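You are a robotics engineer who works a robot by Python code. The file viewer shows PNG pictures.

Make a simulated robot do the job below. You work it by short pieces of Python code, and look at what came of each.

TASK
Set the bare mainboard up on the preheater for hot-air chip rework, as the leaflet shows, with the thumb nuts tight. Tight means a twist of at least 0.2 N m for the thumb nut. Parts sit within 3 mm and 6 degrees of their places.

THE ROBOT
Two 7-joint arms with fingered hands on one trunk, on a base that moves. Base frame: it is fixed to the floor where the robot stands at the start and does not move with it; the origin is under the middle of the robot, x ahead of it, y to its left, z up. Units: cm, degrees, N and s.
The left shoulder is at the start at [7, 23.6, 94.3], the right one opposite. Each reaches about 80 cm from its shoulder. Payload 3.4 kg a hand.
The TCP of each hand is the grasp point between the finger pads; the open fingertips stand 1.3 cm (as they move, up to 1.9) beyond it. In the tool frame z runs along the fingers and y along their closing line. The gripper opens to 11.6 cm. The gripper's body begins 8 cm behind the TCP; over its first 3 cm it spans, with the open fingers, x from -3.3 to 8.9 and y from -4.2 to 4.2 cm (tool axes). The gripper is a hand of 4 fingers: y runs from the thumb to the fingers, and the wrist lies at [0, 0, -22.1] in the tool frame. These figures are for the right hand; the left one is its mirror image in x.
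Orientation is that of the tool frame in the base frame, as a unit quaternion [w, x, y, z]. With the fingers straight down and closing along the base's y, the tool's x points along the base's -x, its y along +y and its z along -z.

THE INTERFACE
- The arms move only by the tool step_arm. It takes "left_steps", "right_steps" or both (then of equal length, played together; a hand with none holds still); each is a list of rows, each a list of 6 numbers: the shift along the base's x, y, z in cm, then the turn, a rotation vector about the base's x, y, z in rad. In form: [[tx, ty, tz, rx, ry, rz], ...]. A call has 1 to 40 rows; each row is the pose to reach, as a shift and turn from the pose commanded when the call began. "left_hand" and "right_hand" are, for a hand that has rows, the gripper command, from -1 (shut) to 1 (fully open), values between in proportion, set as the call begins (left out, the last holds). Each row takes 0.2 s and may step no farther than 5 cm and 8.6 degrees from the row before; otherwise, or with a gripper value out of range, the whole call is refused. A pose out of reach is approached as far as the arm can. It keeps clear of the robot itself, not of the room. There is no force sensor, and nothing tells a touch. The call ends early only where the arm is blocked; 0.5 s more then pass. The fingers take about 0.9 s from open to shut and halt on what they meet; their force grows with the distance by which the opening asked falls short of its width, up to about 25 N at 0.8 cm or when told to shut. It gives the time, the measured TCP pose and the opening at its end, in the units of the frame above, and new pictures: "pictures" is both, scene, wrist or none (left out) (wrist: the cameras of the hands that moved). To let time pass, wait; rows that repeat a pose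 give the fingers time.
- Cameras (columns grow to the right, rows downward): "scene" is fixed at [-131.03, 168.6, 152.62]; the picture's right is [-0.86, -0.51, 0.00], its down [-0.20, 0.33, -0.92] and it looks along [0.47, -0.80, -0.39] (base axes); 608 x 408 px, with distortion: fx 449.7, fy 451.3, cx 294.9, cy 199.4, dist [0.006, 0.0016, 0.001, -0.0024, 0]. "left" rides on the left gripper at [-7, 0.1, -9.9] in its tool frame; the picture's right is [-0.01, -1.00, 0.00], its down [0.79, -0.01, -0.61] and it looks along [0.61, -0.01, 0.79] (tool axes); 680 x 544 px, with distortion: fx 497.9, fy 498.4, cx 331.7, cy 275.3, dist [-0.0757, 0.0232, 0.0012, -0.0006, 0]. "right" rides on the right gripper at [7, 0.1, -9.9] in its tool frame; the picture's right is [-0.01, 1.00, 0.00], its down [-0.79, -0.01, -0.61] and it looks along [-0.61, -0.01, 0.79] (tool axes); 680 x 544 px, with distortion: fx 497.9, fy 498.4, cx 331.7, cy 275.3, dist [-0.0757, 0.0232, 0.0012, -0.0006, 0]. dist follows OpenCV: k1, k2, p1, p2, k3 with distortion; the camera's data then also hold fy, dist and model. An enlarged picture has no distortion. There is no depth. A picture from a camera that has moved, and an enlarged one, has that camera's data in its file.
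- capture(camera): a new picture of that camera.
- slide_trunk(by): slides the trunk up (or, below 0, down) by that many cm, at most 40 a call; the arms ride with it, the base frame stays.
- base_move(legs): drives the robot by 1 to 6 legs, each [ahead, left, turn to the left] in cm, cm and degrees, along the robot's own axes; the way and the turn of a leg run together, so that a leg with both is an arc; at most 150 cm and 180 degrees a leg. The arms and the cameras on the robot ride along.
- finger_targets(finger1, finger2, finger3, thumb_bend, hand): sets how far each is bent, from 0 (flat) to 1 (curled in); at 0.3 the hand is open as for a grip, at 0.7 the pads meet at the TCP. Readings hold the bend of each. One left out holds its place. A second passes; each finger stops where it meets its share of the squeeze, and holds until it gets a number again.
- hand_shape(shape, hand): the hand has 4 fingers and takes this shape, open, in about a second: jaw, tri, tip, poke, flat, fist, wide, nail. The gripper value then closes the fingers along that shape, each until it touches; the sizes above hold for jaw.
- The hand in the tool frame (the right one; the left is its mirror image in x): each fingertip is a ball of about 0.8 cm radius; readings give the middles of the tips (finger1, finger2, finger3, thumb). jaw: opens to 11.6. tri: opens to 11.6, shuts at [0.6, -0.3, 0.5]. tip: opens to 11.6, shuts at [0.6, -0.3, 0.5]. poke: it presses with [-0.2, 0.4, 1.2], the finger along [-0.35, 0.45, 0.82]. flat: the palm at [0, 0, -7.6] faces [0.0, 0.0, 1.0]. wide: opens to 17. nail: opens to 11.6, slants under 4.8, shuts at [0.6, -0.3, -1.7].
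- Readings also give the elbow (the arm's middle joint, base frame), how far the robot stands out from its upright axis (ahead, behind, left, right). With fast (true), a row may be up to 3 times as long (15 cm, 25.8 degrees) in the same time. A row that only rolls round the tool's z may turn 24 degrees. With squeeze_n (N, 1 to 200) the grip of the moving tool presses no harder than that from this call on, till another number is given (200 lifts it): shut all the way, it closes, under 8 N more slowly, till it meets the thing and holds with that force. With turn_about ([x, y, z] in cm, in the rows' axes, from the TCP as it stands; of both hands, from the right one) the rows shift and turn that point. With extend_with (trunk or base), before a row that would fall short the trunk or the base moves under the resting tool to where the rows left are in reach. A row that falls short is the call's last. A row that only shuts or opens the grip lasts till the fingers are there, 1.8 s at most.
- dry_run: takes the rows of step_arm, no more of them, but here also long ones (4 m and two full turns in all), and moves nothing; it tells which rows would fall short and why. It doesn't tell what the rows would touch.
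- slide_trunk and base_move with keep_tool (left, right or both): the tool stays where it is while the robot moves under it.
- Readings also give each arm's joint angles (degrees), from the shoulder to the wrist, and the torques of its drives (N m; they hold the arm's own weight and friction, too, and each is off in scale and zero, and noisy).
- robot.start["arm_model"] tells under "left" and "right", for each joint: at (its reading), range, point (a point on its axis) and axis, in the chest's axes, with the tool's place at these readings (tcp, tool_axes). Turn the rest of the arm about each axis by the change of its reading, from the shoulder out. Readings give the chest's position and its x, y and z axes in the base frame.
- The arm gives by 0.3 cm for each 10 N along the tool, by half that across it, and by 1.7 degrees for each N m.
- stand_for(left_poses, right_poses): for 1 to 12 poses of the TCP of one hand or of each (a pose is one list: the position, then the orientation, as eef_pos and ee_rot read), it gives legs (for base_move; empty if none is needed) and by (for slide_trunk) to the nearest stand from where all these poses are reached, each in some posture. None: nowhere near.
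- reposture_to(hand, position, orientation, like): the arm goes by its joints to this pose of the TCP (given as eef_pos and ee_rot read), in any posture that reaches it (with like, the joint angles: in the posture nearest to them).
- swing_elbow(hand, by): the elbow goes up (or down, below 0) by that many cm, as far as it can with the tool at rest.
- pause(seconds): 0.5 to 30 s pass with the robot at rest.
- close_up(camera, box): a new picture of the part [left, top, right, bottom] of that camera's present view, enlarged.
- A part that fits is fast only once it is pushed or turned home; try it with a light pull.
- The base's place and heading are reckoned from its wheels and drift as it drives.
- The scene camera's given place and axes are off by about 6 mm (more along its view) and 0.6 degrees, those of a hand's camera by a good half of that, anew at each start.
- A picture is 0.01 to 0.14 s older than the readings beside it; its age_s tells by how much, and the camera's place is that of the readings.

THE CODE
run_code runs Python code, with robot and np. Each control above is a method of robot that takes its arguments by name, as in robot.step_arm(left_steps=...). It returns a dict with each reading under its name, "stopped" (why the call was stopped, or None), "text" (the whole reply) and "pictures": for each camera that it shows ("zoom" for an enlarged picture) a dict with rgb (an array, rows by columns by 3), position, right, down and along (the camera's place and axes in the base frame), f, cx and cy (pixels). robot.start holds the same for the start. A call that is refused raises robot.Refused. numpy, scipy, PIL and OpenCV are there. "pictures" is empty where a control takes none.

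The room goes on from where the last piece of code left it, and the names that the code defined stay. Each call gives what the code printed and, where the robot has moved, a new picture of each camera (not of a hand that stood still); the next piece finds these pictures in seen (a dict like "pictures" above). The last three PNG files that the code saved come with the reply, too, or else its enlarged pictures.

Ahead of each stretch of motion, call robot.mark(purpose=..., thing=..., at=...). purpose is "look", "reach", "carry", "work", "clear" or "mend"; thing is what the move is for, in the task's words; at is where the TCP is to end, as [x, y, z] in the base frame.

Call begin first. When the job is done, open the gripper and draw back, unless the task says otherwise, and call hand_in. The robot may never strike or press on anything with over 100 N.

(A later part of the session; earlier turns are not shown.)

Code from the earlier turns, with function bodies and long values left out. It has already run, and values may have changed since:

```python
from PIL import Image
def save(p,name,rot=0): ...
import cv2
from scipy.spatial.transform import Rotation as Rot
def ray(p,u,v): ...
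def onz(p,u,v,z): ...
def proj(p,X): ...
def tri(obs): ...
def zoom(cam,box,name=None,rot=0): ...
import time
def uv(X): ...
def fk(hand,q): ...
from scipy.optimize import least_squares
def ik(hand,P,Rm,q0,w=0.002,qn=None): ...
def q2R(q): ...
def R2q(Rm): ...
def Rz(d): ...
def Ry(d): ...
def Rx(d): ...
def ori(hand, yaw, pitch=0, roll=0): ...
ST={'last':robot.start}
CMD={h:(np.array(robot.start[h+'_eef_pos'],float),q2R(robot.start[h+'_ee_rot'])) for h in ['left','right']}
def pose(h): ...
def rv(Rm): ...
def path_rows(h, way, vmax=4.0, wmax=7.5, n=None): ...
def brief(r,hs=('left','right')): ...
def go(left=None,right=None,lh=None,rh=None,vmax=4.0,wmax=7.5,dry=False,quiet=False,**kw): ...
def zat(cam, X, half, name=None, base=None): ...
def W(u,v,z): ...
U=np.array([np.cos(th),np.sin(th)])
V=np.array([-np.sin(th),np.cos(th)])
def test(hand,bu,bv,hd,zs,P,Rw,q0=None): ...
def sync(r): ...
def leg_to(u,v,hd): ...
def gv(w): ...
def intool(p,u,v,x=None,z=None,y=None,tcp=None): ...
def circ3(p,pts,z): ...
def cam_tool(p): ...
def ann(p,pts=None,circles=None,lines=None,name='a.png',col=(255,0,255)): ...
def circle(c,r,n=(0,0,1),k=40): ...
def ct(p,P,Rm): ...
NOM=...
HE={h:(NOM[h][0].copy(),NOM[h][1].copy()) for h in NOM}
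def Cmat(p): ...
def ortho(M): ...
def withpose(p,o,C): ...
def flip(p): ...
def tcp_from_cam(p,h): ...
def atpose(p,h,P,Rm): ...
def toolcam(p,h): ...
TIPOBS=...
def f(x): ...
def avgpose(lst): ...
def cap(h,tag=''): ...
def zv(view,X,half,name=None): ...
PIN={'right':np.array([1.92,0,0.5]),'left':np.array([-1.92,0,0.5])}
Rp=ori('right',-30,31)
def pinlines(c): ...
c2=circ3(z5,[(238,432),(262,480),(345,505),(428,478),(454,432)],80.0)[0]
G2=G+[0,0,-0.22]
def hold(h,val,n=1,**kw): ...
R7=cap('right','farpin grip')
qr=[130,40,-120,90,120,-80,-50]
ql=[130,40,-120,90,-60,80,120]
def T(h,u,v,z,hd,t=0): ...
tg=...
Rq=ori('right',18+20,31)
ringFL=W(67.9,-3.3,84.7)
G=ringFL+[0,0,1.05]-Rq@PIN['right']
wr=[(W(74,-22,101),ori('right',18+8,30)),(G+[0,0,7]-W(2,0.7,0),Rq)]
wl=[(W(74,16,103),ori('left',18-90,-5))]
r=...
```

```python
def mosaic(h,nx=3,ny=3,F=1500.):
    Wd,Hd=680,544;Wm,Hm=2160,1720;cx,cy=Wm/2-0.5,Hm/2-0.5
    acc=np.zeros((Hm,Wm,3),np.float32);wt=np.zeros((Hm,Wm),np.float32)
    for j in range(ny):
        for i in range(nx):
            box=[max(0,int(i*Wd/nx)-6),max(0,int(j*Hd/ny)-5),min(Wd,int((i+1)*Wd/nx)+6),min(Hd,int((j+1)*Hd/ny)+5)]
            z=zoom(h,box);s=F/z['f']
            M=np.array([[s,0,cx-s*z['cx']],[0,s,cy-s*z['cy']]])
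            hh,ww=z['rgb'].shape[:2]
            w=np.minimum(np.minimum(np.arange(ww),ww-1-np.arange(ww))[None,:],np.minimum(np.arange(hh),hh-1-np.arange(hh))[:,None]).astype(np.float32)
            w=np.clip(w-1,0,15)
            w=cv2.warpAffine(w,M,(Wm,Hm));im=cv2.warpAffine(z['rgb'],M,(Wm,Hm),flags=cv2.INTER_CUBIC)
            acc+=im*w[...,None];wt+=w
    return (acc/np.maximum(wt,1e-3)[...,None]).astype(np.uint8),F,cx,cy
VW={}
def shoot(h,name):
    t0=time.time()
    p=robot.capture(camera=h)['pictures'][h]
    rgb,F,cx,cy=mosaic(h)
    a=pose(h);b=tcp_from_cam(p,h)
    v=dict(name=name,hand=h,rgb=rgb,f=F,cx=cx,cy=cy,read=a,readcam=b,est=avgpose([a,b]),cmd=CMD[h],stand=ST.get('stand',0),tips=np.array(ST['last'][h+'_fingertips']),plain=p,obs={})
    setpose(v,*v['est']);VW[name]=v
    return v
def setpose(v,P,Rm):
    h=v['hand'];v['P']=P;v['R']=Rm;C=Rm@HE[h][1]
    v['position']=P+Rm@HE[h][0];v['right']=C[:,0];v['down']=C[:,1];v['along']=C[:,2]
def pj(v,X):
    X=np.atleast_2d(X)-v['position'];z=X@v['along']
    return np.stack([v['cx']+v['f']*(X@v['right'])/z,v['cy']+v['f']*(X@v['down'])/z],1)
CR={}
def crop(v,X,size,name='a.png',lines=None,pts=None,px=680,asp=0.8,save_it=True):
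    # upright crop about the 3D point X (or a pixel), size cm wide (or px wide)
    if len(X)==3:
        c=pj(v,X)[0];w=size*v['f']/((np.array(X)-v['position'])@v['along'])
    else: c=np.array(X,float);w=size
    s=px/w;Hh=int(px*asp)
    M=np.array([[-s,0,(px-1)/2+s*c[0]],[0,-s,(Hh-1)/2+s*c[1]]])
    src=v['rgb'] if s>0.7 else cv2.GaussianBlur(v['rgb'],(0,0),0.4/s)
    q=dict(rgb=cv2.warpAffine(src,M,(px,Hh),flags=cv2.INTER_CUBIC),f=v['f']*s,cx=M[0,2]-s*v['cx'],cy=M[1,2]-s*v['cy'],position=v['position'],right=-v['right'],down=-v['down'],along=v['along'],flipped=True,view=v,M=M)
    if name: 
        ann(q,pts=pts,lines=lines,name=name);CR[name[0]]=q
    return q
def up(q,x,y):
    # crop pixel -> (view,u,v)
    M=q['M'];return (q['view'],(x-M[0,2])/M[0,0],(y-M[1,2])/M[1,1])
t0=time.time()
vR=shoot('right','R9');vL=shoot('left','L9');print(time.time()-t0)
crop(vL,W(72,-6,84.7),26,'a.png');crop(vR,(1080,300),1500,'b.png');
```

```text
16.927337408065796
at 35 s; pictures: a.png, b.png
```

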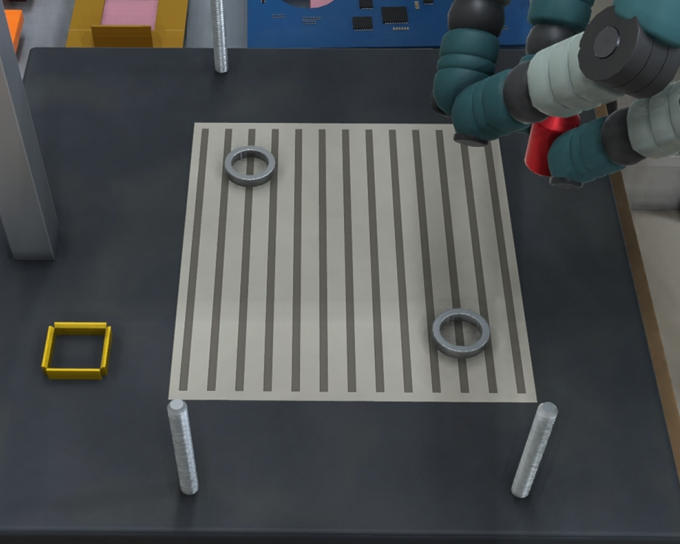

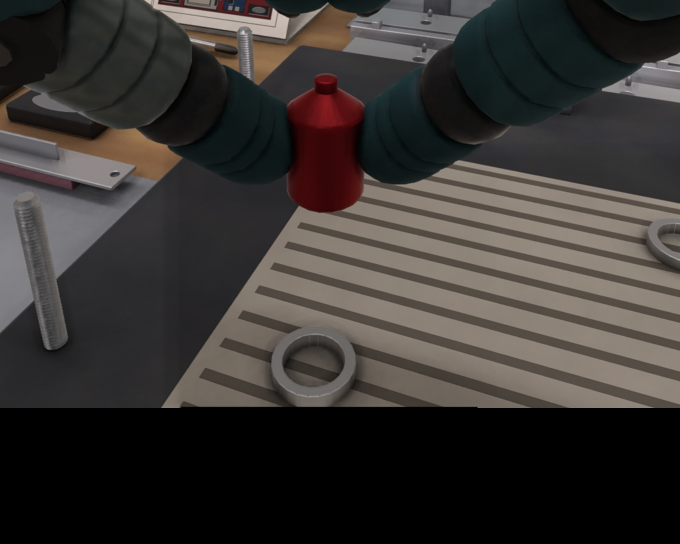

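```python
import scipy.sparse as sp, scipy.sparse.linalg as spl
LM={};GRP={};STAND={0:np.zeros(6)};HEX={h:np.zeros(6) for h in NOM}
HEX['right']=np.r_[HE['right'][0]-NOM['right'][0],rv(HE['right'][1]@NOM['right'][1].T)]
def vray(v,u,w):
    d=v['right']*(u-v['cx'])/v['f']+v['down']*(w-v['cy'])/v['f']+v['along'];return v['position'],d/np.linalg.norm(d)
def vz(v,u,w,z):
    o,d=vray(v,u,w);return o+d*(z-o[2])/d[2]
def gray(v):
    if 'g' not in v: v['g']=cv2.cvtColor(v['rgb'],cv2.COLOR_RGB2GRAY)
    return v['g']
def orthoimg(v,X,half,res,img=None,e1=None,e2=None):
    n=int(round(half/res));e1=np.r_[-V,0] if e1 is None else e1;e2=np.r_[-U,0] if e2 is None else e2
    Km=np.array([[v['f'],0,v['cx']],[0,v['f'],v['cy']],[0,0,1]])@np.array([v['right'],v['down'],v['along']])
    H=Km@np.c_[e1*res,e2*res,X-v['position']-n*res*(e1+e2)]
    return cv2.warpPerspective(gray(v) if img is None else img,H,(2*n+1,2*n+1),flags=cv2.INTER_LINEAR|cv2.WARP_INVERSE_MAP),e1,e2,n
def addlm(v,grp,z,poly,n=30,half=0.45,mind=0.9,q=0.05,excl=()):
    # poly: list of (u,v) table coordinates
    GRP.setdefault(grp,z);poly=np.array(poly,float);c=poly.mean(0);hf=np.abs(poly-c).max()+1;res=0.03
    X0=W(c[0],c[1],z);im,e1,e2,m=orthoimg(v,X0,hf,res)
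    mask=np.zeros(im.shape,np.uint8)
    def px(p): return np.c_[m-(p[:,1]-c[1])/res,m-(p[:,0]-c[0])/res].round().astype(np.int32)
    cv2.fillPoly(mask,[px(poly)],255)
    for (a,b,r_) in excl: cv2.circle(mask,tuple(int(t) for t in px(np.array([[a,b]]))[0]),int(r_/res),0,-1)
    mask[cv2.dilate((im==0).astype(np.uint8),np.ones((41,41),np.uint8))>0]=0
    cs=cv2.goodFeaturesToTrack(cv2.GaussianBlur(im,(0,0),1.5),n,q,mind/res,mask=mask,blockSize=9)
    k=0
    for x,y in (cs[:,0] if cs is not None else []):
        X=X0+(x-m)*res*e1+(y-m)*res*e2;nm='%s_%d'%(grp,len(LM));LM[nm]=dict(X=X,grp=grp,ref=v['name'],half=half,on=True)
        v['obs'][nm]=(*pj(v,X)[0],0.5);k+=1
    return k
def match(v,search=0.45,thr=0.85,grps=None):
    k=0
    for nm,l in LM.items():
        if not l.get('on') or l['ref']==v['name'] or (grps and l['grp'] not in grps): continue
        v['obs'].pop(nm,None)
        X=l['X'];d=X-v['position']
        if d@v['along']<4 or -d[2]/np.linalg.norm(d)<0.25: continue
        u,w=pj(v,X)[0]
        if not(20<u<2140 and 20<w<1700): continue
        r0=VW[l['ref']];Xr=vz(r0,*r0['obs'][nm][:2],X[2]);res=0.015
        sg=max(np.linalg.norm(d)/v['f'],np.linalg.norm(X-r0['position'])/r0['f'])/res*0.8
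        T_=cv2.GaussianBlur(orthoimg(r0,Xr,l['half'],res)[0].astype(np.float32),(0,0),sg)
        I,e1,e2,m=orthoimg(v,X,l['half']+search,res);I=cv2.GaussianBlur(I.astype(np.float32),(0,0),sg)
        C=cv2.matchTemplate(I,T_,cv2.TM_CCOEFF_NORMED);j,i=np.unravel_index(C.argmax(),C.shape)
        if C[j,i]<thr or min(i,j)<1 or max(i,j)>C.shape[0]-2: continue
        g=np.array([C[j,i+1]-C[j,i-1],C[j+1,i]-C[j-1,i]])/2
        Hs=np.array([[C[j,i+1]-2*C[j,i]+C[j,i-1],(C[j+1,i+1]-C[j+1,i-1]-C[j-1,i+1]+C[j-1,i-1])/4],[0,C[j+1,i]-2*C[j,i]+C[j-1,i]]]);Hs[1,0]=Hs[0,1]
        ev=np.linalg.eigvalsh(-Hs)
        if ev[0]<=0.02*ev[1]: continue
        dd=np.clip(-np.linalg.solve(Hs,g),-1,1);c0=(C.shape[0]-1)/2
        Y=X+((i+dd[0]-c0)*e1+(j+dd[1]-c0)*e2)*res
        v['obs'][nm]=(*pj(v,Y)[0],0.8);k+=1
    return k
def pick(nm,*obs,grp=None,sig=1.0,z=None):
    # obs: (crop,x,y)
    for q,x,y in obs:
        v,u,w=up(q,x,y);v['obs'][nm]=(u,w,sig)
    vs=[v for v in VW.values() if nm in v['obs']]
    if z is not None: X=vz(vs[0],*vs[0]['obs'][nm][:2],z)
    else: X=tri([(v,*v['obs'][nm][:2]) for v in vs])[0]
    LM[nm]=dict(X=X,grp=grp,ref=None,on=False);return X
def E(w): return Rot.from_rotvec(w).as_matrix()
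def skew(a): return np.array([[0,-a[2],a[1]],[a[2],0,-a[0]],[-a[1],a[0],0]])
PIV=W(72,-7,85)
def stand_fwd(s,P,Rm):
    x=STAND[s];Q=E(x[3:]);return PIV+Q@(P-PIV)+x[:3],Q@Rm
def stand_inv(s,P,Rm):
    x=STAND[s];Q=E(x[3:]);return PIV+Q.T@(P-PIV-x[:3]),Q.T@Rm
def prior_res(o,C,est,hx,h,sx):
    Rh=E(hx[3:])@NOM[h][1];Rt=C@Rh.T;P=o-Rt@(NOM[h][0]+hx[:3]);Q=E(sx[3:])
    return np.r_[(P-(PIV+Q@(est[0]-PIV)+sx[:3]))/0.07,rv(Rt@(Q@est[1]).T)/np.radians(0.12)]
TIPPT={'right':[],'left':[]}   # (unit ray in camera axes, point in the tool frame, sigma cm)
for p,u,w,X in TIPOBS['right']:
    d=np.array([(u-p['cx'])/p['f'],(w-p['cy'])/p['f'],1]);TIPPT['right'].append((d/np.linalg.norm(d),np.array(X),0.06))
def he_res(hx,h):
    C=E(hx[3:])@NOM[h][1];o=NOM[h][0]+hx[:3];r_=[hx[:3]/0.33,hx[3:]/np.radians(0.35)]
    for d,X,s in TIPPT[h]: r_.append(np.cross(C@d,X-o)/s)
    return np.concatenate(r_)
def ba(names=None,free_map=True,iters=8,verbose=True,free_stand=False):
    vs=[VW[n] for n in (names or VW)];idx={};n=0
    for v in vs: idx['v'+v['name']]=n;n+=6
    lms=sorted({k for v in vs for k in v['obs'] if k in LM})
    if free_map:
        for k in lms: idx['l'+k]=n;n+=3
        for g_ in {LM[k]['grp'] for k in lms if LM[k]['grp']}: idx['g'+g_]=n;n+=1
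        for h in NOM: idx['h'+h]=n;n+=6
    if free_map or free_stand:
        for s in {v['stand'] for v in vs}-{0}: idx['s%d'%s]=n;n+=6
    for it in range(iters):
        rows=[];cols=[];vals=[];res=[];m=0;stat={}
        def add(r_,blocks):
            nonlocal m
            for key,J in blocks:
                if key in idx:
                    a,b=np.indices(J.shape);rows.append(a.ravel()+m);cols.append(b.ravel()+idx[key]);vals.append(J.ravel())
            res.append(r_);m+=len(r_)
        for v in vs:
            C=Cmat(v);o=v['position'];h=v['hand'];es=[]
            for k,(u,w,sg) in v['obs'].items():
                if k not in LM: continue
                d=LM[k]['X']-o;c=C.T@d;e=np.array([v['cx']+v['f']*c[0]/c[2]-u,v['cy']+v['f']*c[1]/c[2]-w])
                Jp=v['f']/c[2]*np.array([[1,0,-c[0]/c[2]],[0,1,-c[1]/c[2]]])@C.T
                sc=2.0*sg*max(1,8/2**it);wt=1/np.sqrt(1+(e@e)/sc**2)/sg;es.append(np.linalg.norm(e))
                add(e*wt,[('v'+v['name'],np.c_[-Jp,Jp@skew(d)]*wt),('l'+k,Jp*wt)])
            sx=STAND[v['stand']];r0=prior_res(o,C,v['est'],HEX[h],h,sx);eps=1e-5;I6=np.eye(6)*eps
            Jv=np.array([prior_res(o+d[:3],E(d[3:])@C,v['est'],HEX[h],h,sx)-r0 for d in I6]).T/eps;bl=[('v'+v['name'],Jv)]
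            if 'h'+h in idx: bl.append(('h'+h,np.array([prior_res(o,C,v['est'],HEX[h]+d,h,sx)-r0 for d in I6]).T/eps))
            if 's%d'%v['stand'] in idx: bl.append(('s%d'%v['stand'],np.array([prior_res(o,C,v['est'],HEX[h],h,sx+d)-r0 for d in I6]).T/eps))
            add(r0,bl);stat[v['name']]=(len(es),np.median(es) if es else 0,sum(e>3 for e in es),r0)
        if free_map:
            for k in lms:
                g_=LM[k]['grp']
                if g_: add(np.array([(LM[k]['X'][2]-GRP[g_])/0.01]),[('l'+k,np.array([[0,0,100.]])),('g'+g_,np.array([[-100.]]))])
                add(np.zeros(3),[('l'+k,np.eye(3)*0.3)])
            for h in NOM:
                r0=he_res(HEX[h],h);add(r0,[('h'+h,np.array([he_res(HEX[h]+d,h)-r0 for d in np.eye(6)*1e-5]).T/1e-5)])
        for s in STAND:
            if 's%d'%s in idx:
                w_=1/np.r_[2,2,0.1,np.radians([0.08,0.08,2])];add(STAND[s]*w_,[('s%d'%s,np.diag(w_))])
        J=sp.csr_matrix((np.concatenate(vals),(np.concatenate(rows),np.concatenate(cols))),shape=(m,n));r_=np.concatenate(res)
        dx=-spl.spsolve((J.T@J+1e-6*sp.eye(n)).tocsc(),J.T@r_)
        for key,i in idx.items():
            t,k=key[0],key[1:]
            if t=='v':
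                v=VW[k];C=E(dx[i+3:i+6])@Cmat(v);v['position']=v['position']+dx[i:i+3];v['right'],v['down'],v['along']=C.T
            elif t=='l': LM[k]['X']=LM[k]['X']+dx[i:i+3]
            elif t=='g': GRP[k]+=dx[i]
            elif t=='h': HEX[k]=HEX[k]+dx[i:i+6]
            elif t=='s': STAND[int(k)]=STAND[int(k)]+dx[i:i+6]
    for h in NOM: HE[h]=(NOM[h][0]+HEX[h][:3],E(HEX[h][3:])@NOM[h][1])
    for v in vs:
        h=v['hand'];v['R']=Cmat(v)@HE[h][1].T;v['P']=v['position']-v['R']@HE[h][0]
    if verbose:
        for v in vs[-verbose if verbose is not True else 0:]:
            s=stat[v['name']];Pc,Rc=stand_fwd(v['stand'],*v['cmd'])
            print(v['name'],'n',s[0],'med %.2f'%s[1],'out',s[2],'d_est',s[3][:3]*0.07,s[3][3:]*0.12,'d_cmd',v['P']-Pc,np.degrees(rv(v['R']@Rc.T)))
        if free_map: print({h:np.r_[HEX[h][:3],np.degrees(HEX[h][3:])].round(2).tolist() for h in NOM},{g_:round(z,3) for g_,z in GRP.items()})
qa=CR['a'];qb=CR['b']
for x,y in [(169,399),(536,402),(194,123),(461,330),(250,163)]: print(uv(vz(*up(qa,x,y),84.7)))
for x,y in [(162,408),(314,362)]: print(uv(vz(*up(qb,x,y),84.7)))
```

```text
[78.1   0.17 84.7 ]
[65.25  0.19 84.7 ]
[ 78.04 -14.62  84.7 ]
[67.6 -3.1 84.7]
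[ 75.58 -12.11  84.7 ]
[65.75  0.09 84.7 ]
[68.12 -2.77 84.7 ]
at 35 s; pictures: none, as the robot has not moved
```

```python
def multi(items,name='a.png',px=340,cols=3,asp=1.0):
    # items: (view,X,size[,lines]) -> sheet; returns crops with offsets
    qs=[];ims=[]
    for it in items:
        q=crop(it[0],it[1],it[2],None,px=px,asp=asp);ims.append(ann(q,lines=it[3] if len(it)>3 else None,pts=it[4] if len(it)>4 else None,name=None));qs.append(q)
    hh=int(px*asp);rowsn=-(-len(items)//cols);S=np.zeros((rowsn*hh,min(cols,len(items))*px,3),np.uint8)
    for i,im in enumerate(ims): S[(i//cols)*hh:(i//cols+1)*hh,(i%cols)*px:(i%cols+1)*px]=im
    Image.fromarray(S).save(name);CR[name[0]]=dict(qs=qs,px=px,hh=hh,cols=cols)
    return CR[name[0]]
_up=up
def up(q,x,y):
    if 'qs' in q:
        i=int(y//q['hh'])*q['cols']+int(x//q['px']);return _up(q['qs'][i],x%q['px'],y%q['hh'])
    return _up(q,x,y)
rFL=W(67.7,-3,85);rBR=W(75.5,-12,85)
multi([(vL,rFL,3),(vL,rBR,3),(vL,W(65.8,3.8,87),5),(vR,rFL,3.5),(vR,rBR,3.5),(vR,W(66,3.8,87),5.5)],'a.png')
tl=vL['P']+vL['tips']@vL['R'].T
multi([(vL,t,2.6,[circle(t,0.78,t-vL['position'])]) for t in tl],'b.png',cols=2)
print(vL['tips'])
```

```text
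[[-1.9   6.58  0.51]
 [ 1.89  6.65  0.54]
 [ 1.85 -6.59  0.51]
 [-1.99 -6.56  0.45]]
at 35 s; pictures: a.png, b.png
```

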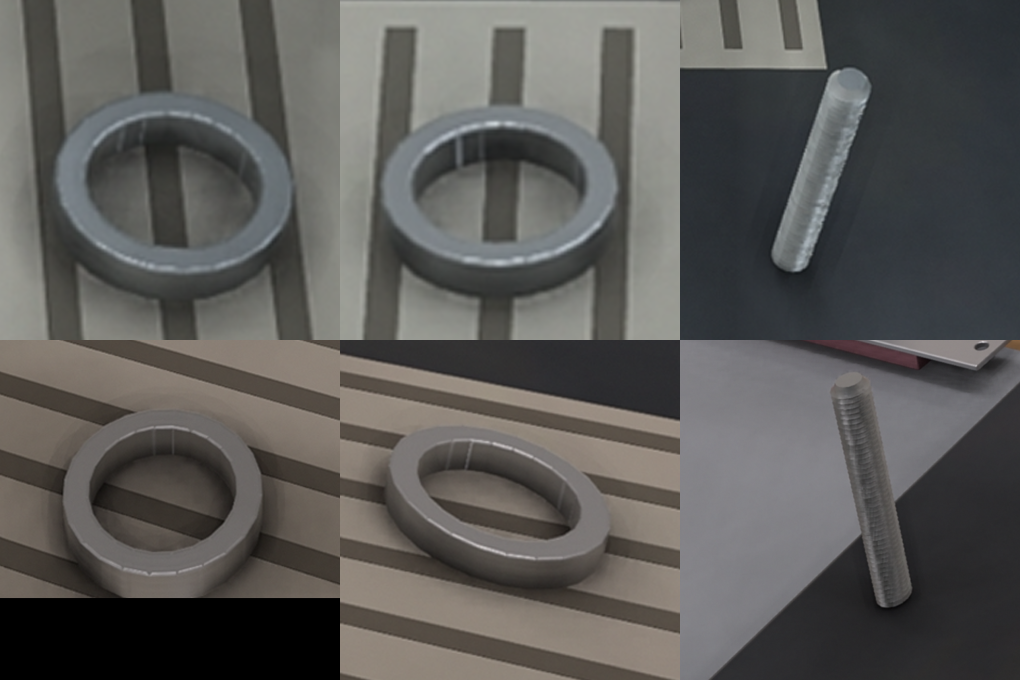

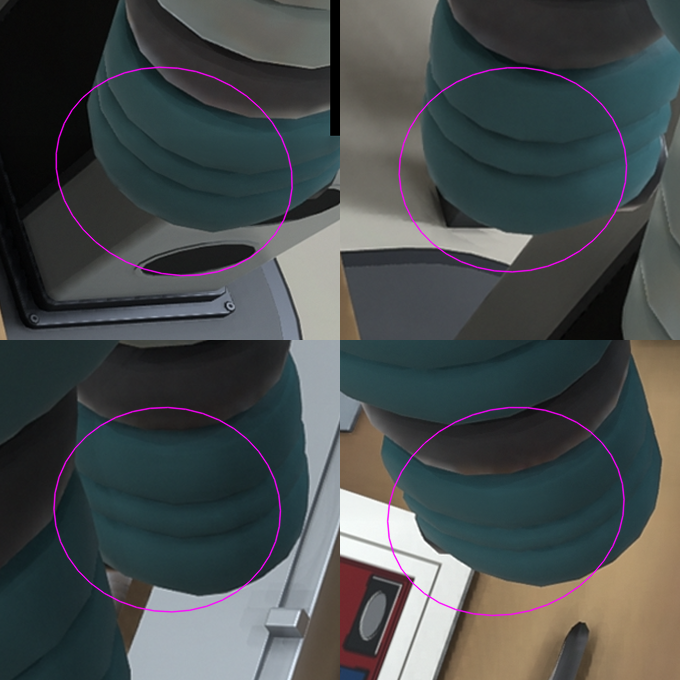

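```python
A,B=CR['a'],CR['b']
def addtip(h,q,x,y,X,s=0.08):
    v,u,w=up(q,x,y);d=np.array([(u-v['cx'])/v['f'],(w-v['cy'])/v['f'],1]);TIPPT[h].append((d/np.linalg.norm(d),np.array(X,float),s))
addtip('left',B,205,127,[-1.9,6.6,.5]);addtip('left',B,533,133,[1.9,6.6,.5]);addtip('left',B,196,493,[1.9,-6.6,.5]);addtip('left',B,540,482,[-1.9,-6.6,.5])
pick('ringFL',(A,173.5,181),(A,163,489.5));pick('ringBR',(A,499,184.5),(A,498.5,489.5));pick('studFL',(A,851,82),(A,849,380))
ba()
for k in ['ringFL','ringBR','studFL']: print(k,uv(LM[k]['X']))
zg=LM['ringFL']['X'][2]-0.35
c=uv(LM['ringFL']['X'])[:2]-[67.6,-3.1]
ex=[(*uv(LM[k]['X'])[:2],2.0) for k in ['ringFL','ringBR']]
print(addlm(vL,'grill',zg,np.array([(64.9,0.6),(78.5,0.6),(78.5,-0.8),(64.9,-0.8)])+c,n=16,half=0.5,mind=0.8,excl=ex),addlm(vL,'grill',zg,np.array([(67.5,-13.8),(78.5,-13.8),(78.5,-15),(67.5,-15)])+c,n=16,half=0.5,mind=0.8,excl=ex))
print(match(vR,0.3));ba()
for k in ['ringFL','ringBR','studFL']: print(k,uv(LM[k]['X']))
crop(vL,W(72,-6,84.7),22,'a.png',pts=[l['X'] for l in LM.values()]);crop(vR,(1080,500),2100,'b.png',pts=[LM[k]['X'] for k in vR['obs']],px=900,asp=0.5);
```

```text
R9 n 3 med 0.21 out 0 d_est [-0.03  0.01 -0.01] [0.   0.01 0.03] d_cmd [ 0.04  0.07 -0.16] [-0.32  0.04 -0.05]
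L9 n 3 med 0.46 out 0 d_est [ 0.03 -0.01  0.01] [-0.02 -0.02  0.  ] d_cmd [-0.11  0.07  0.14] [-0.14  0.2  -0.24]
{'right': [0.39, -0.29, -0.33, -0.12, -0.06, -0.16], 'left': [-0.19, -0.19, 0.14, 0.32, 0.2, 0.25]} {}
ringFL [67.91 -2.79 84.91]
ringBR [ 75.81 -11.88  84.92]
studFL [66.52  3.94 89.08]
13 10
12
R9 n 15 med 0.08 out 0 d_est [-0.03  0.01 -0.02] [0.01 0.02 0.04] d_cmd [ 0.04  0.07 -0.17] [-0.32  0.06 -0.04]
L9 n 26 med 0.03 out 0 d_est [ 0.03 -0.01  0.02] [-0.   -0.03 -0.  ] d_cmd [-0.11  0.07  0.15] [-0.13  0.19 -0.24]
{'right': [0.37, -0.31, -0.33, -0.22, 0.01, -0.18], 'left': [-0.17, -0.18, 0.12, 0.41, 0.09, 0.25]} {'grill': np.float64(84.493)}
ringFL [67.93 -2.76 84.86]
ringBR [ 75.83 -11.86  84.87]
studFL [66.53  3.97 89.05]
at 35 s; pictures: a.png, b.png
```

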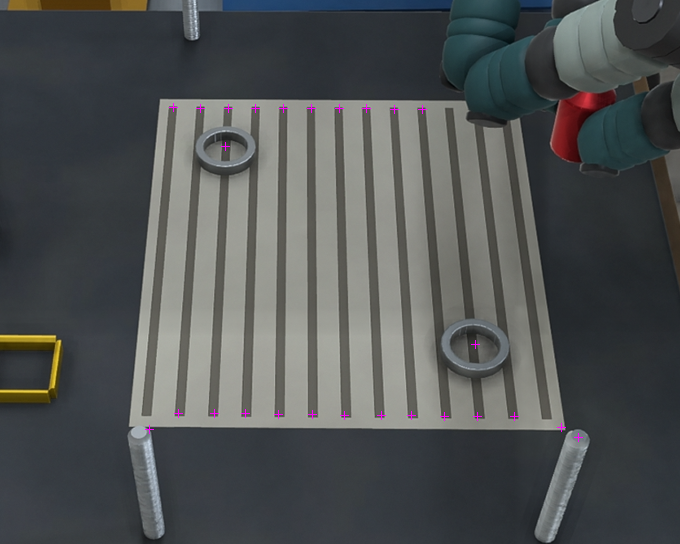

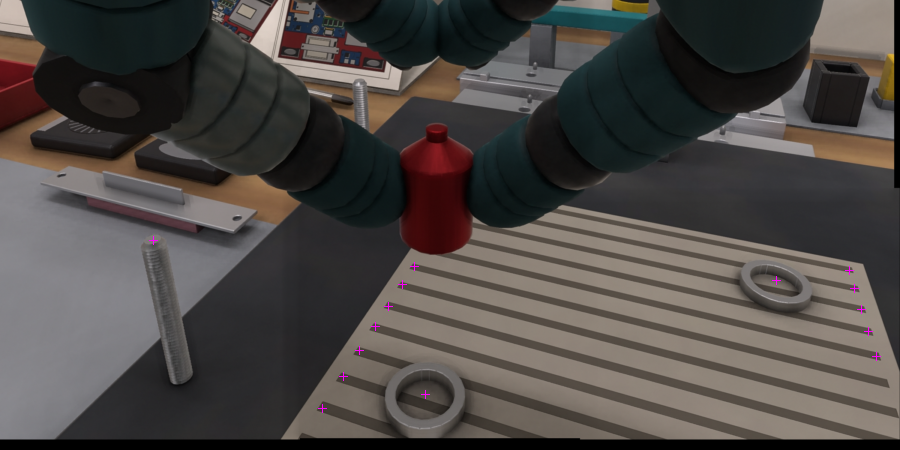

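```python
from scipy.ndimage import map_coordinates
def seg(a,b,k=8): return np.linspace(np.array(a,float),np.array(b,float),k)
def arc(c,r,a0,a1,k=14):
    t=np.radians(np.linspace(a0,a1,k));return np.array(c,float)+r*np.c_[np.cos(t),np.sin(t),0*t]
def tf(T_,X): return np.atleast_2d(X)@T_[1].T+T_[0]
def inv(T_): return (-T_[1].T@T_[0],T_[1].T)
def mul(A_,B_): return (A_[0]+A_[1]@B_[0],A_[1]@B_[1])
def hand(v): return (v['P'],v['R'])
def fimg(v):
    if 'fl' not in v:
        for w in VW.values(): w.pop('fl',None) if w is not v and len([1 for x in VW.values() if 'fl' in x])>5 else None
        v['fl']=cv2.GaussianBlur(v['rgb'].astype(np.float32),(0,0),0.9)
    return v['fl']
def efit(items,T0,sig=(0.3,0.3,0.3,5,5,5),ks=(14,9,5,3),show='a.png',size=4,center=(0,0,0),extra=None,px=None):
    # items: (view, curves(campos in part frame)-> list of polylines [,frame]); frame maps the fit's frame to the world for that view
    x=np.zeros(6);sg=np.r_[sig[:3],np.radians(sig[3:])];I3=(np.zeros(3),np.eye(3))
    def TT(x): return (T0[0]+x[:3],E(x[3:])@T0[1])
    for k in ks:
        data=[]
        for it in items:
            v,cf=it[:2];F_=it[2] if len(it)>2 else I3;Tw=mul(F_,TT(x));im=fimg(v)
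            cs=cf(tf(inv(Tw),v['position'])[0]) if callable(cf) else cf
            for c in cs:
                p=pj(v,tf(Tw,c));t=np.gradient(p,axis=0);t/=np.linalg.norm(t,axis=1)[:,None]+1e-9;nn=np.c_[-t[:,1],t[:,0]]
                s=np.arange(-k-1,k+1.01,0.5);g=0
                for dt in (-2,0,2):
                    q=p[:,None,:]+nn[:,None,:]*s[None,:,None]+t[:,None,:]*dt
                    g=g+np.stack([map_coordinates(im[...,ch],[q[...,1],q[...,0]],order=1) for ch in range(3)],-1)
                g=np.linalg.norm(g[:,2:]-g[:,:-2],axis=-1)/3;s=s[1:-1];gw=g*np.exp(-0.5*(s/(k*0.9))**2)
                for i in range(len(p)):
                    j=gw[i].argmax()
                    while 0<j<len(s)-1 and max(g[i,j-1],g[i,j+1])>g[i,j]: j+=1 if g[i,j+1]>g[i,j-1] else -1
                    if 0<j<len(s)-1 and g[i,j]>1.5 and 5<p[i,0]<2155 and 5<p[i,1]<1715:
                        d=s[j]+0.25*(g[i,j-1]-g[i,j+1])/(g[i,j-1]-2*g[i,j]+g[i,j+1]-1e-9);data.append((v['name'],F_,c[i],p[i]+nn[i]*d,nn[i]))
        grp={}
        for d in data: grp.setdefault(d[0],[]).append(d)
        grp=[(VW[n],ds[0][1],np.array([d[2] for d in ds]),np.array([d[3] for d in ds]),np.array([d[4] for d in ds])) for n,ds in grp.items()]
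        def er(x): return np.concatenate([((pj(v,tf(mul(F_,TT(x)),X))-q)*nn).sum(1) for v,F_,X,q,nn in grp])
        for _ in range(4):
            e=er(x);wt=1/np.sqrt(1+(e/max(1.0,k/4))**2)/2.0
            x=least_squares(lambda y:np.r_[er(y)*wt,y/sg,extra(TT(y)) if extra else []],x).x
    e=er(x);print('efit n',len(e),'med %.2f'%np.median(abs(e)),'in2px %.2f'%np.mean(abs(e)<2),'dx',x[:3],'deg',np.degrees(x[3:]))
    if show:
        its=[]
        for it in items:
            v,cf=it[:2];Tw=mul(it[2] if len(it)>2 else I3,TT(x));cs=cf(tf(inv(Tw),v['position'])[0]) if callable(cf) else cf
            its.append((v,tf(Tw,center)[0],size,[tf(Tw,c) for c in cs]))
        multi(its,show,px=px or (450 if len(its)<3 else 340))
    return TT(x)
def az(c): return np.degrees(np.arctan2(c[1],c[0]))
def sil(c,r,z0,z1,r1=None,k=6,sides=(1,-1)):
    r1=r if r1 is None else r1;a=np.radians(az(c));d=np.hypot(c[0],c[1])
    b=np.arccos(np.clip((r+(r1-r)*(c[2]-z0)/(z1-z0))/d,-1,1))
    return [seg([r*np.cos(a+s*b),r*np.sin(a+s*b),z0],[r1*np.cos(a+s*b),r1*np.sin(a+s*b),z1],k) for s in sides]
def pin_R(c): return [arc([0,0,0.02],0.69,az(c)-75,az(c)+75),arc([0,0,2.25],0.19,az(c)+100,az(c)+260,6)]+sil(c,0.7,0.08,0.4,k=3)+sil(c,0.2,2.0,2.2,k=3)+sil(c,0.62,1.65,1.92,0.3,k=5)
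Tpin0=mul(inv(R7['est']),(c2,np.eye(3)))
print(Tpin0[0])
Tp=efit([(vR,pin_R,hand(vR))],Tpin0,sig=(0.15,0.15,0.15,4,4,4),ks=(25,14,8,4),size=3.5,center=(0,0,1.1))
Tw=mul(hand(vR),Tp);print(Tp[0],uv(Tw[0]),Rz(-18)@Tw[1][:,2])
crop(vL,tf(Tw,[0,0,1.1])[0],4,'b.png',lines=[tf(Tw,c) for c in pinlines(np.zeros(3))],px=450,asp=1);
```

```text
[2.52 0.02 1.47]
efit n 42 med 0.73 in2px 0.71 dx [-0.14  0.04 -0.12] deg [-1.13 -3.85  0.69]
[2.39 0.06 1.35] [65.97 -3.88 91.62] [-0.05 -0.04  1.  ]
at 35 s; pictures: a.png, b.png
```

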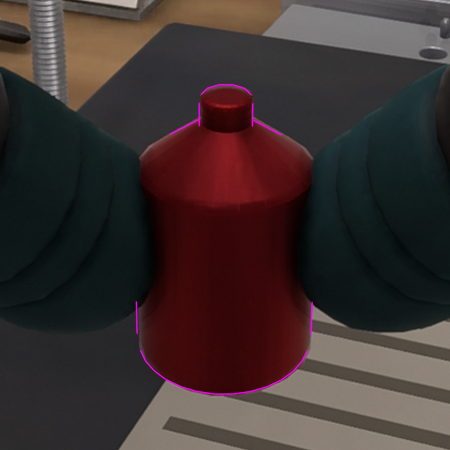

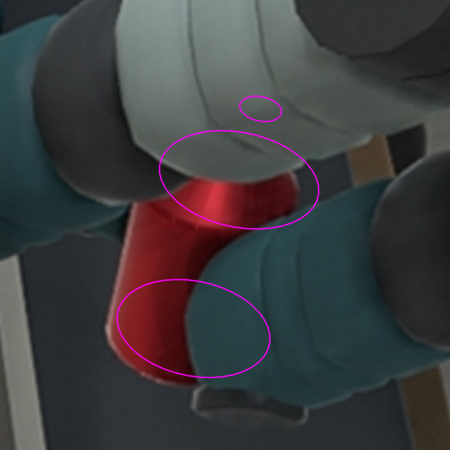

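```python
def pin_L(c): return [arc([0,0,0.02],0.69,az(c)-85,az(c)-15,8)]+sil(c,0.7,0.1,1.4,k=10,sides=(-1,))+[arc([0,0,1.55],0.7,az(c)+60,az(c)+105,5)]
Tw=efit([(vR,pin_R),(vL,pin_L)],(Tw[0]+W(0.08,0,0),Rz(0)),sig=(0.2,0.2,0.2,4,4,4),ks=(8,5,3),size=3.5,center=(0,0,1.1))
print(uv(Tw[0]),Rz(-18)@Tw[1][:,2])
Tp=mul(inv(hand(vR)),Tw)
def alignz(Tw):
    a=Tw[1][:,2];w=np.cross(a,[0,0,1]);s=np.linalg.norm(w);return E(w/max(s,1e-9)*np.arcsin(s))
def tocmd(h,T_):
    return stand_inv(ST.get('stand',0),*T_)
Rw=alignz(Tw)@Tw[1]
tgt=np.r_[LM['ringFL']['X'][:2],GRP['grill']]
Hh=mul((tgt+[0,0,0.85],Rw),inv(Tp));print(uv(Hh[0]),np.degrees(rv(Hh[1]@CMD['right'][1].T)))
r=go(right=[(Hh[0]+[0,0,1.5],Hh[1]),Hh],vmax=2.0)
vR=shoot('right','R10');vL=shoot('left','L10');print(match(vR),match(vL));ba()
Tw=mul(hand(vR),Tp)
Tw=efit([(vR,pin_R),(vL,pin_L)],Tw,sig=(0.2,0.2,0.2,4,4,4),ks=(8,5,3),size=5,center=(0,0,0.6))
tgt=np.r_[LM['ringFL']['X'][:2],GRP['grill']]
print('pin - target',uv(Tw[0]-tgt),Rz(-18)@Tw[1][:,2])
```

```text
efit n 53 med 0.42 in2px 0.89 dx [ 0.    0.03 -0.07] deg [0.7  0.84 0.18]
[66.07 -3.85 91.54] [ 0.01 -0.02  1.  ]
[69.11 -2.34 87.8 ] [-1.02 -0.79 -0.05]
t 36.5 stopped None
right [66.45 19.13 87.71] err [-0.   -0.   -0.09] rot err [-0.02  0.12  0.11] w 0.57 q [124.0, -0.9, -102.4, 123.4, 81.9, -71.5, 20.4]
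4 20
R9 n 15 med 0.09 out 0 d_est [-0.07  0.   -0.04] [0.01 0.02 0.04] d_cmd [ 0.01  0.06 -0.19] [-0.32  0.05 -0.04]
L9 n 26 med 0.06 out 0 d_est [ 0.01 -0.01  0.01] [ 0.01  0.   -0.01] d_cmd [-0.13  0.07  0.14] [-0.11  0.22 -0.24]
R10 n 4 med 0.06 out 0 d_est [0.05 0.   0.03] [-0.    0.01 -0.  ] d_cmd [ 0.03 -0.06 -0.04] [-0.1   0.09  0.  ]
L10 n 20 med 0.10 out 0 d_est [0.02 0.01 0.  ] [-0.02 -0.03 -0.01] d_cmd [-0.13  0.1   0.12] [-0.13  0.19 -0.25]
{'right': [0.36, -0.32, -0.34, -0.25, 0.07, -0.17], 'left': [-0.17, -0.18, 0.13, 0.4, 0.1, 0.28]} {'grill': np.float64(84.464)}
efit n 54 med 0.93 in2px 0.89 dx [-0.04 -0.03  0.02] deg [ 0.81 -0.86 -0.13]
pin - target [ 0.   -0.09  0.86] [-0.02 -0.01  1.  ]
at 37 s; pictures: scene, right, a.png
```

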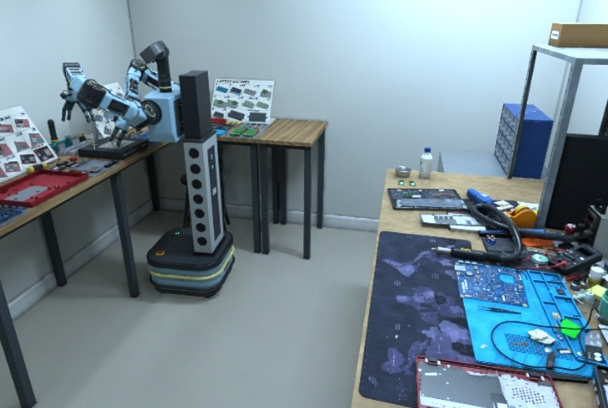

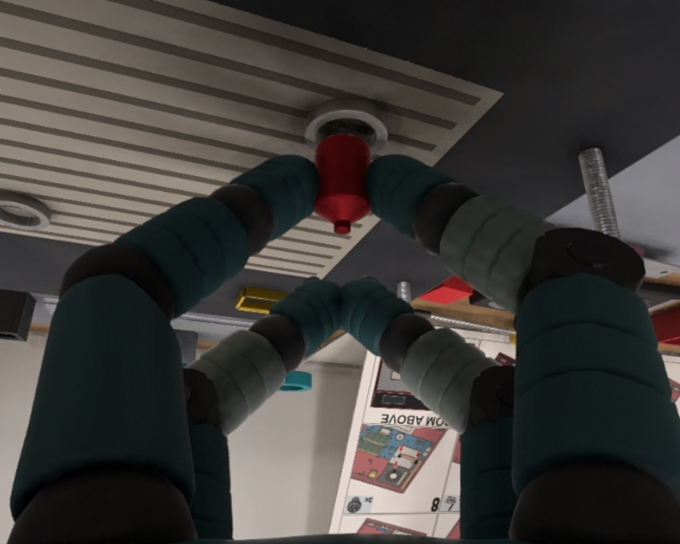

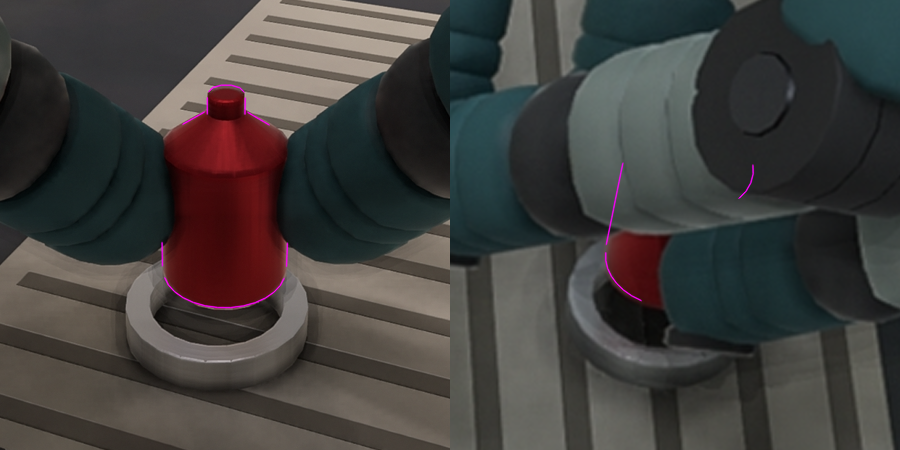

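```python
def rel(h,d,Q=None,about=None):
    # commanded pose shifted by d (map frame), turned by Q about a point
    P,Rm=CMD[h];S_=E(STAND[ST.get('stand',0)][3:]).T
    if Q is not None:
        Q=S_@Q@S_.T
        if about is not None:
            a=stand_inv(ST.get('stand',0),np.array(about,float),np.eye(3))[0];P=a+Q@(P-a)
        Rm=Q@Rm
    return (P+S_@np.array(d,float),Rm)
d=tgt-Tw[0]
r=go(right=[rel('right',[d[0],d[1],-0.3]),rel('right',d+[0,0,0.03])],vmax=0.3)
vR=shoot('right','R11');print(match(vR));ba(verbose=1)
Tw2=efit([(vR,pin_R)],(tgt,Tw[1]),sig=(0.05,0.05,0.1,2,2,2),ks=(8,5,3),size=5,center=(0,0,0.6))
print(uv(Tw2[0]-tgt))
```

```text
t 37.6 stopped None
right [66.38 19.03 87.03] err [-0.04 -0.18  0.06] rot err [0.01 0.02 0.11] w 0.56 q [123.4, -1.6, -103.3, 123.5, 80.7, -71.1, 21.5]
6
R11 n 6 med 0.18 out 0 d_est [0.03 0.   0.01] [-0.01  0.02 -0.02] d_cmd [-0.04 -0.13  0.05] [-0.1   0.04  0.  ]
{'right': [0.36, -0.32, -0.34, -0.26, 0.07, -0.15], 'left': [-0.17, -0.18, 0.13, 0.39, 0.1, 0.29]} {'grill': np.float64(84.463)}
efit n 37 med 1.29 in2px 0.81 dx [ 0.02 -0.    0.09] deg [ 0.48 -0.75  0.01]
[ 0.01 -0.01  0.09]
at 38 s; pictures: scene, right, a.png
```

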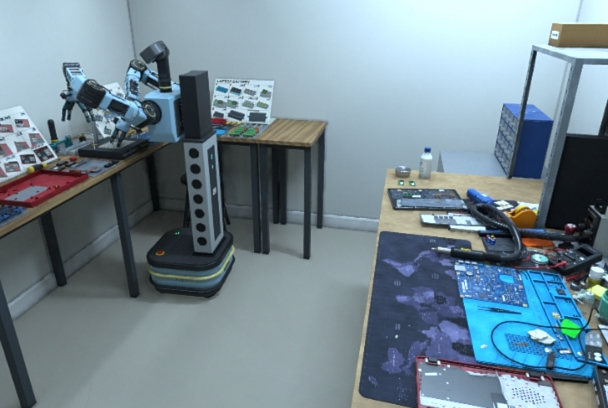

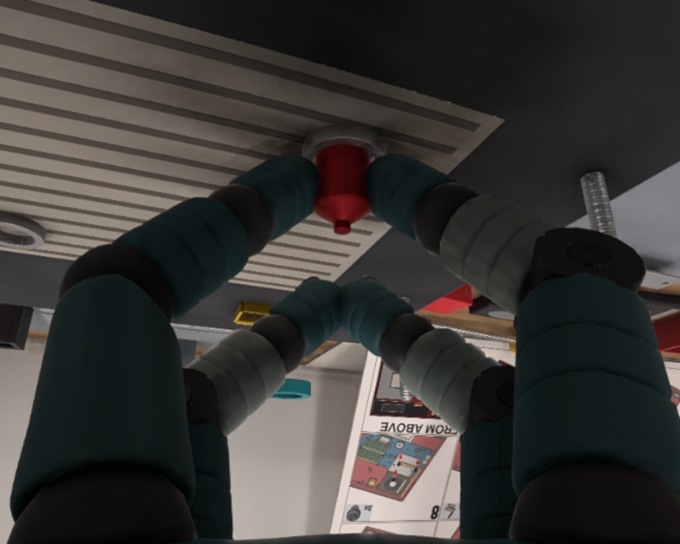

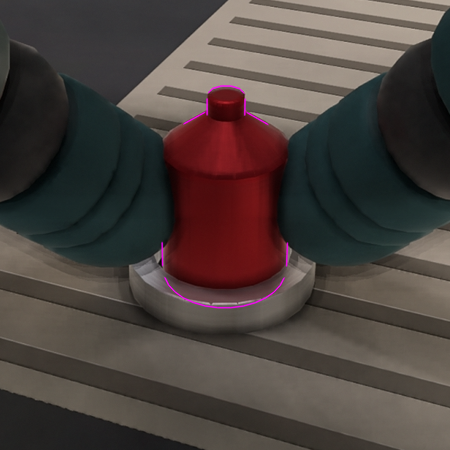

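```python
robot.mark(purpose='clear',thing='support pin',at=(CMD['right'][0]+[0,0,6]).round(1).tolist())
r=hold('right',gv(2.8),n=2)
p2=W(78.3,-57.6,80.0)
robot.mark(purpose='reach',thing='second support pin',at=(p2+[0,0,2]).round(1).tolist())
wr=[rel('right',[0,0,4]),(W(66,-14,97),ori('right',18+10,15)),(W(64,-32,99),ori('right',18-3,3))]
r=go(right=wr)
vR=shoot('right','R12');vL=shoot('left','L12');print(match(vR),match(vL));ba(verbose=2)
crop(vL,tgt+[0,0,1],5,'a.png',lines=pinlines(tgt),px=400);
```

```text
t 39.0 None w 2.77 [[1.92, 2.31, 0.57], [-1.86, 2.18, 0.46], [-1.93, -2.21, 0.45], [1.9, -2.22, 0.44]] [0.6, 0.61, 0.61, 0.61]
t 41.6 stopped None
right [ 70.88 -10.66  99.08] err [ 0.12 -0.    0.08] rot err [-0.06  0.1  -0.17] w 2.77 q [125.8, 70.8, -82.5, 143.2, 128.1, -103.7, -6.0]
5 23
R12 n 5 med 0.09 out 0 d_est [ 0.01 -0.   -0.01] [-0.01 -0.01  0.01] d_cmd [ 0.12 -0.01  0.12] [-0.16  0.03 -0.1 ]
L12 n 23 med 0.08 out 0 d_est [ 0.    0.01 -0.04] [0.04 0.   0.02] d_cmd [-0.05  0.06  0.19] [-0.1   0.22 -0.27]
{'right': [0.35, -0.31, -0.33, -0.2, 0.06, -0.12], 'left': [-0.17, -0.17, 0.12, 0.43, 0.07, 0.3]} {'grill': np.float64(84.465)}
at 42 s; pictures: scene, right, a.png
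```

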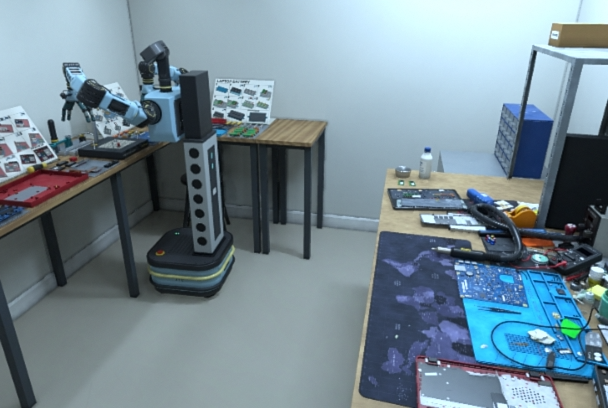

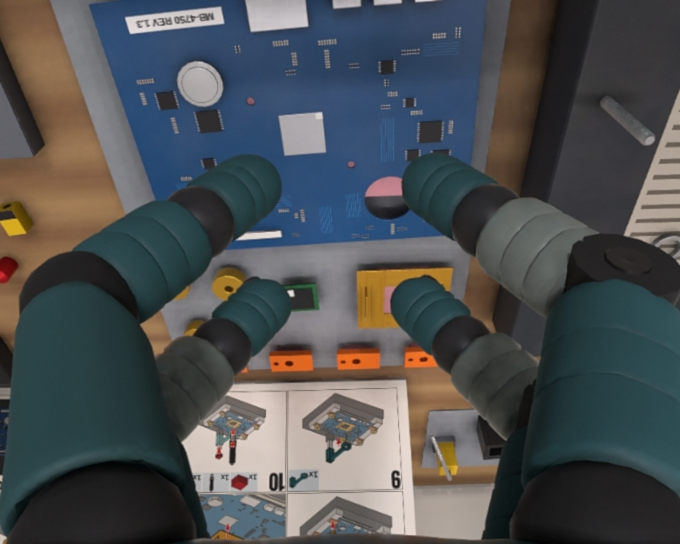

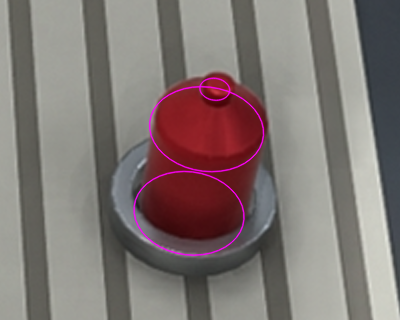

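```python
print(addlm(vR,'board0',82.0,[(63,-23),(72.5,-23),(72.5,-42),(63,-42)],n=30,half=0.5,mind=1.5))
print(match(vL,0.6));ba(verbose=2)
X=onz(vR['plain'],12,264,80.6);print(uv(X))
multi([(vR,X,5),(vR,W(70,-33,82),24,None,[LM[k]['X'] for k in vR['obs']]),(vL,W(70,-30,82),24,None,[LM[k]['X'] for k in vL['obs']])],'a.png');
```

```text
22
32
R12 n 27 med 0.03 out 0 d_est [ 0.01 -0.    0.01] [-0.03 -0.03  0.09] d_cmd [ 0.13 -0.01  0.13] [-0.18  0.   -0.02]
L12 n 32 med 0.11 out 0 d_est [-0.    0.01 -0.05] [ 0.03 -0.02  0.01] d_cmd [-0.05  0.06  0.18] [-0.1   0.2  -0.28]
{'right': [0.36, -0.29, -0.35, -0.12, 0.08, -0.1], 'left': [-0.17, -0.17, 0.14, 0.47, 0.11, 0.37]} {'grill': np.float64(84.468), 'board0': np.float64(81.744)}
[ 77.81 -56.95  80.6 ]
at 42 s; pictures: a.png
```

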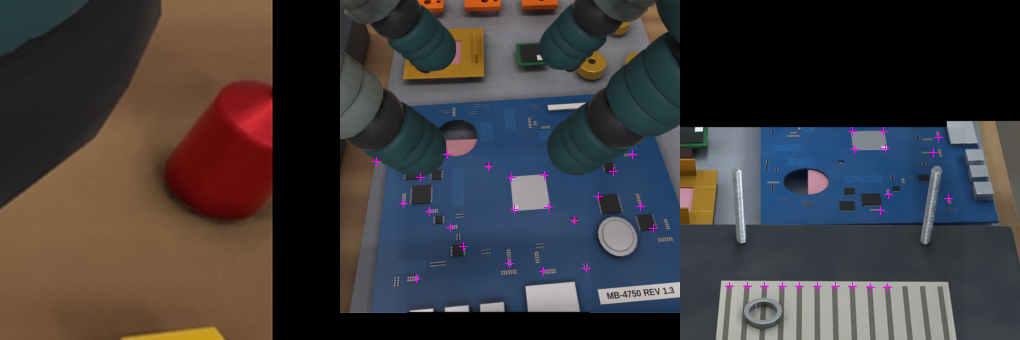

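```python
ZT=79.9
c=vz(*up(CR['a'],222,176),ZT);print(uv(c))
Rp=ori('right',18-12,17);G=c+[0,0,1.1]-Rp@PIN['right']
wr=[(W(73,-52,93),ori('right',18-9,12)),(G-3.5*Rp[:,2],Rp)]
r=go(right=wr,vmax=3.5)
vR=shoot('right','R13');print(match(vR));ba(verbose=1)
def pin_free(c): return [arc([0,0,0.02],0.69,az(c)-75,az(c)+75),arc([0,0,2.25],0.19,az(c)+100,az(c)+260,6)]+sil(c,0.7,0.1,1.45,k=8)
crop(vR,c+[0,0,1.1],5,'a.png',lines=pinlines(c),px=450,asp=1);
```

```text
[ 78.17 -58.3   79.9 ]
t 44.8 stopped None
right [ 93.1  -31.25  85.48] err [ 0.08 -0.03  0.09] rot err [-0.37  0.06  0.32] w 2.77 q [108.1, 105.8, -101.2, 119.7, 80.3, -83.2, -60.7]
0
R13 n 0 med 0.00 out 0 d_est [-0.  0.  0.] [-0. -0. -0.] d_cmd [0.08 0.06 0.04] [-0.4   0.12  0.27]
{'right': [0.36, -0.29, -0.35, -0.12, 0.08, -0.1], 'left': [-0.17, -0.17, 0.14, 0.47, 0.11, 0.37]} {'grill': np.float64(84.468), 'board0': np.float64(81.744)}
at 45 s; pictures: scene, right, a.png
```

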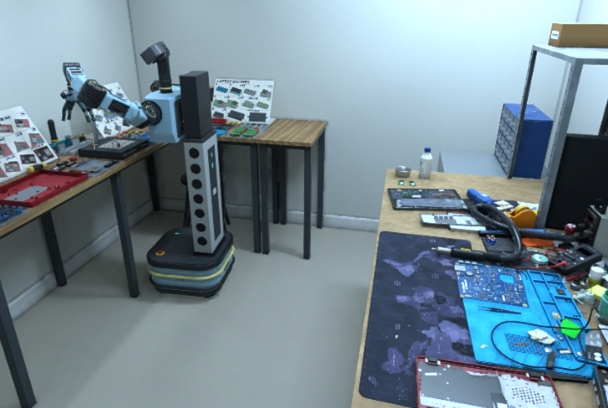

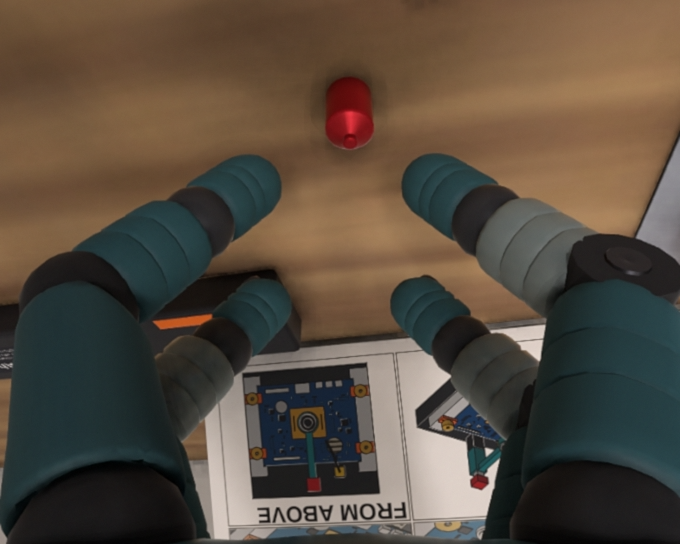

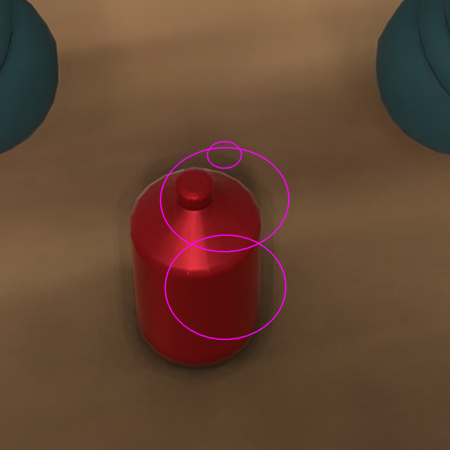

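```python
c=vz(*up(CR['a'],196,314),79.95)
Tw=efit([(vR,pin_free)],(c,np.eye(3)),sig=(0.3,0.3,0.08,0.1,0.1,0.1),ks=(14,8,4),size=4,center=(0,0,1.1));c=Tw[0];print(uv(c))
G=c+[0,0,1.1]-Rp@PIN['right']
r=go(right=[(G+[0,0,1.2],Rp),(G-[0,0,0.05],Rp)],vmax=1.5)
r=hold('right',-1,squeeze_n=8)
vR=shoot('right','R14');ba(verbose=0)
Tw=efit([(vR,pin_R)],(c,np.eye(3)),sig=(0.15,0.15,0.1,2,2,2),ks=(14,8,4),size=4,center=(0,0,1.1),show='b.png');print(uv(Tw[0]));Tp=mul(inv(hand(vR)),Tw);print(Tp[0])
```

```text
efit n 36 med 0.29 in2px 0.94 dx [ 0.06 -0.01 -0.03] deg [-0. -0. -0.]
[ 77.88 -57.92  79.92]
t 45.9 stopped None
right [ 93.64 -30.98  82.06] err [-0.01 -0.13  0.05] rot err [-0.37  0.06  0.32] w 2.77 q [106.3, 104.7, -106.0, 118.7, 77.5, -77.2, -59.6]
t 46.8 None w 0.61 [[1.86, 1.49, 0.48], [-1.94, 1.34, 0.51], [-1.85, -1.31, 0.48], [1.92, -1.27, 0.6]] [0.65, 0.67, 0.67, 0.68]
efit n 25 med 0.84 in2px 0.72 dx [ 0.03  0.04 -0.01] deg [ 2.06 -0.34 -0.96]
[ 77.93 -57.9   79.91]
[2.24 0.02 1.46]
at 47 s; pictures: scene, right, a.png, b.png
```

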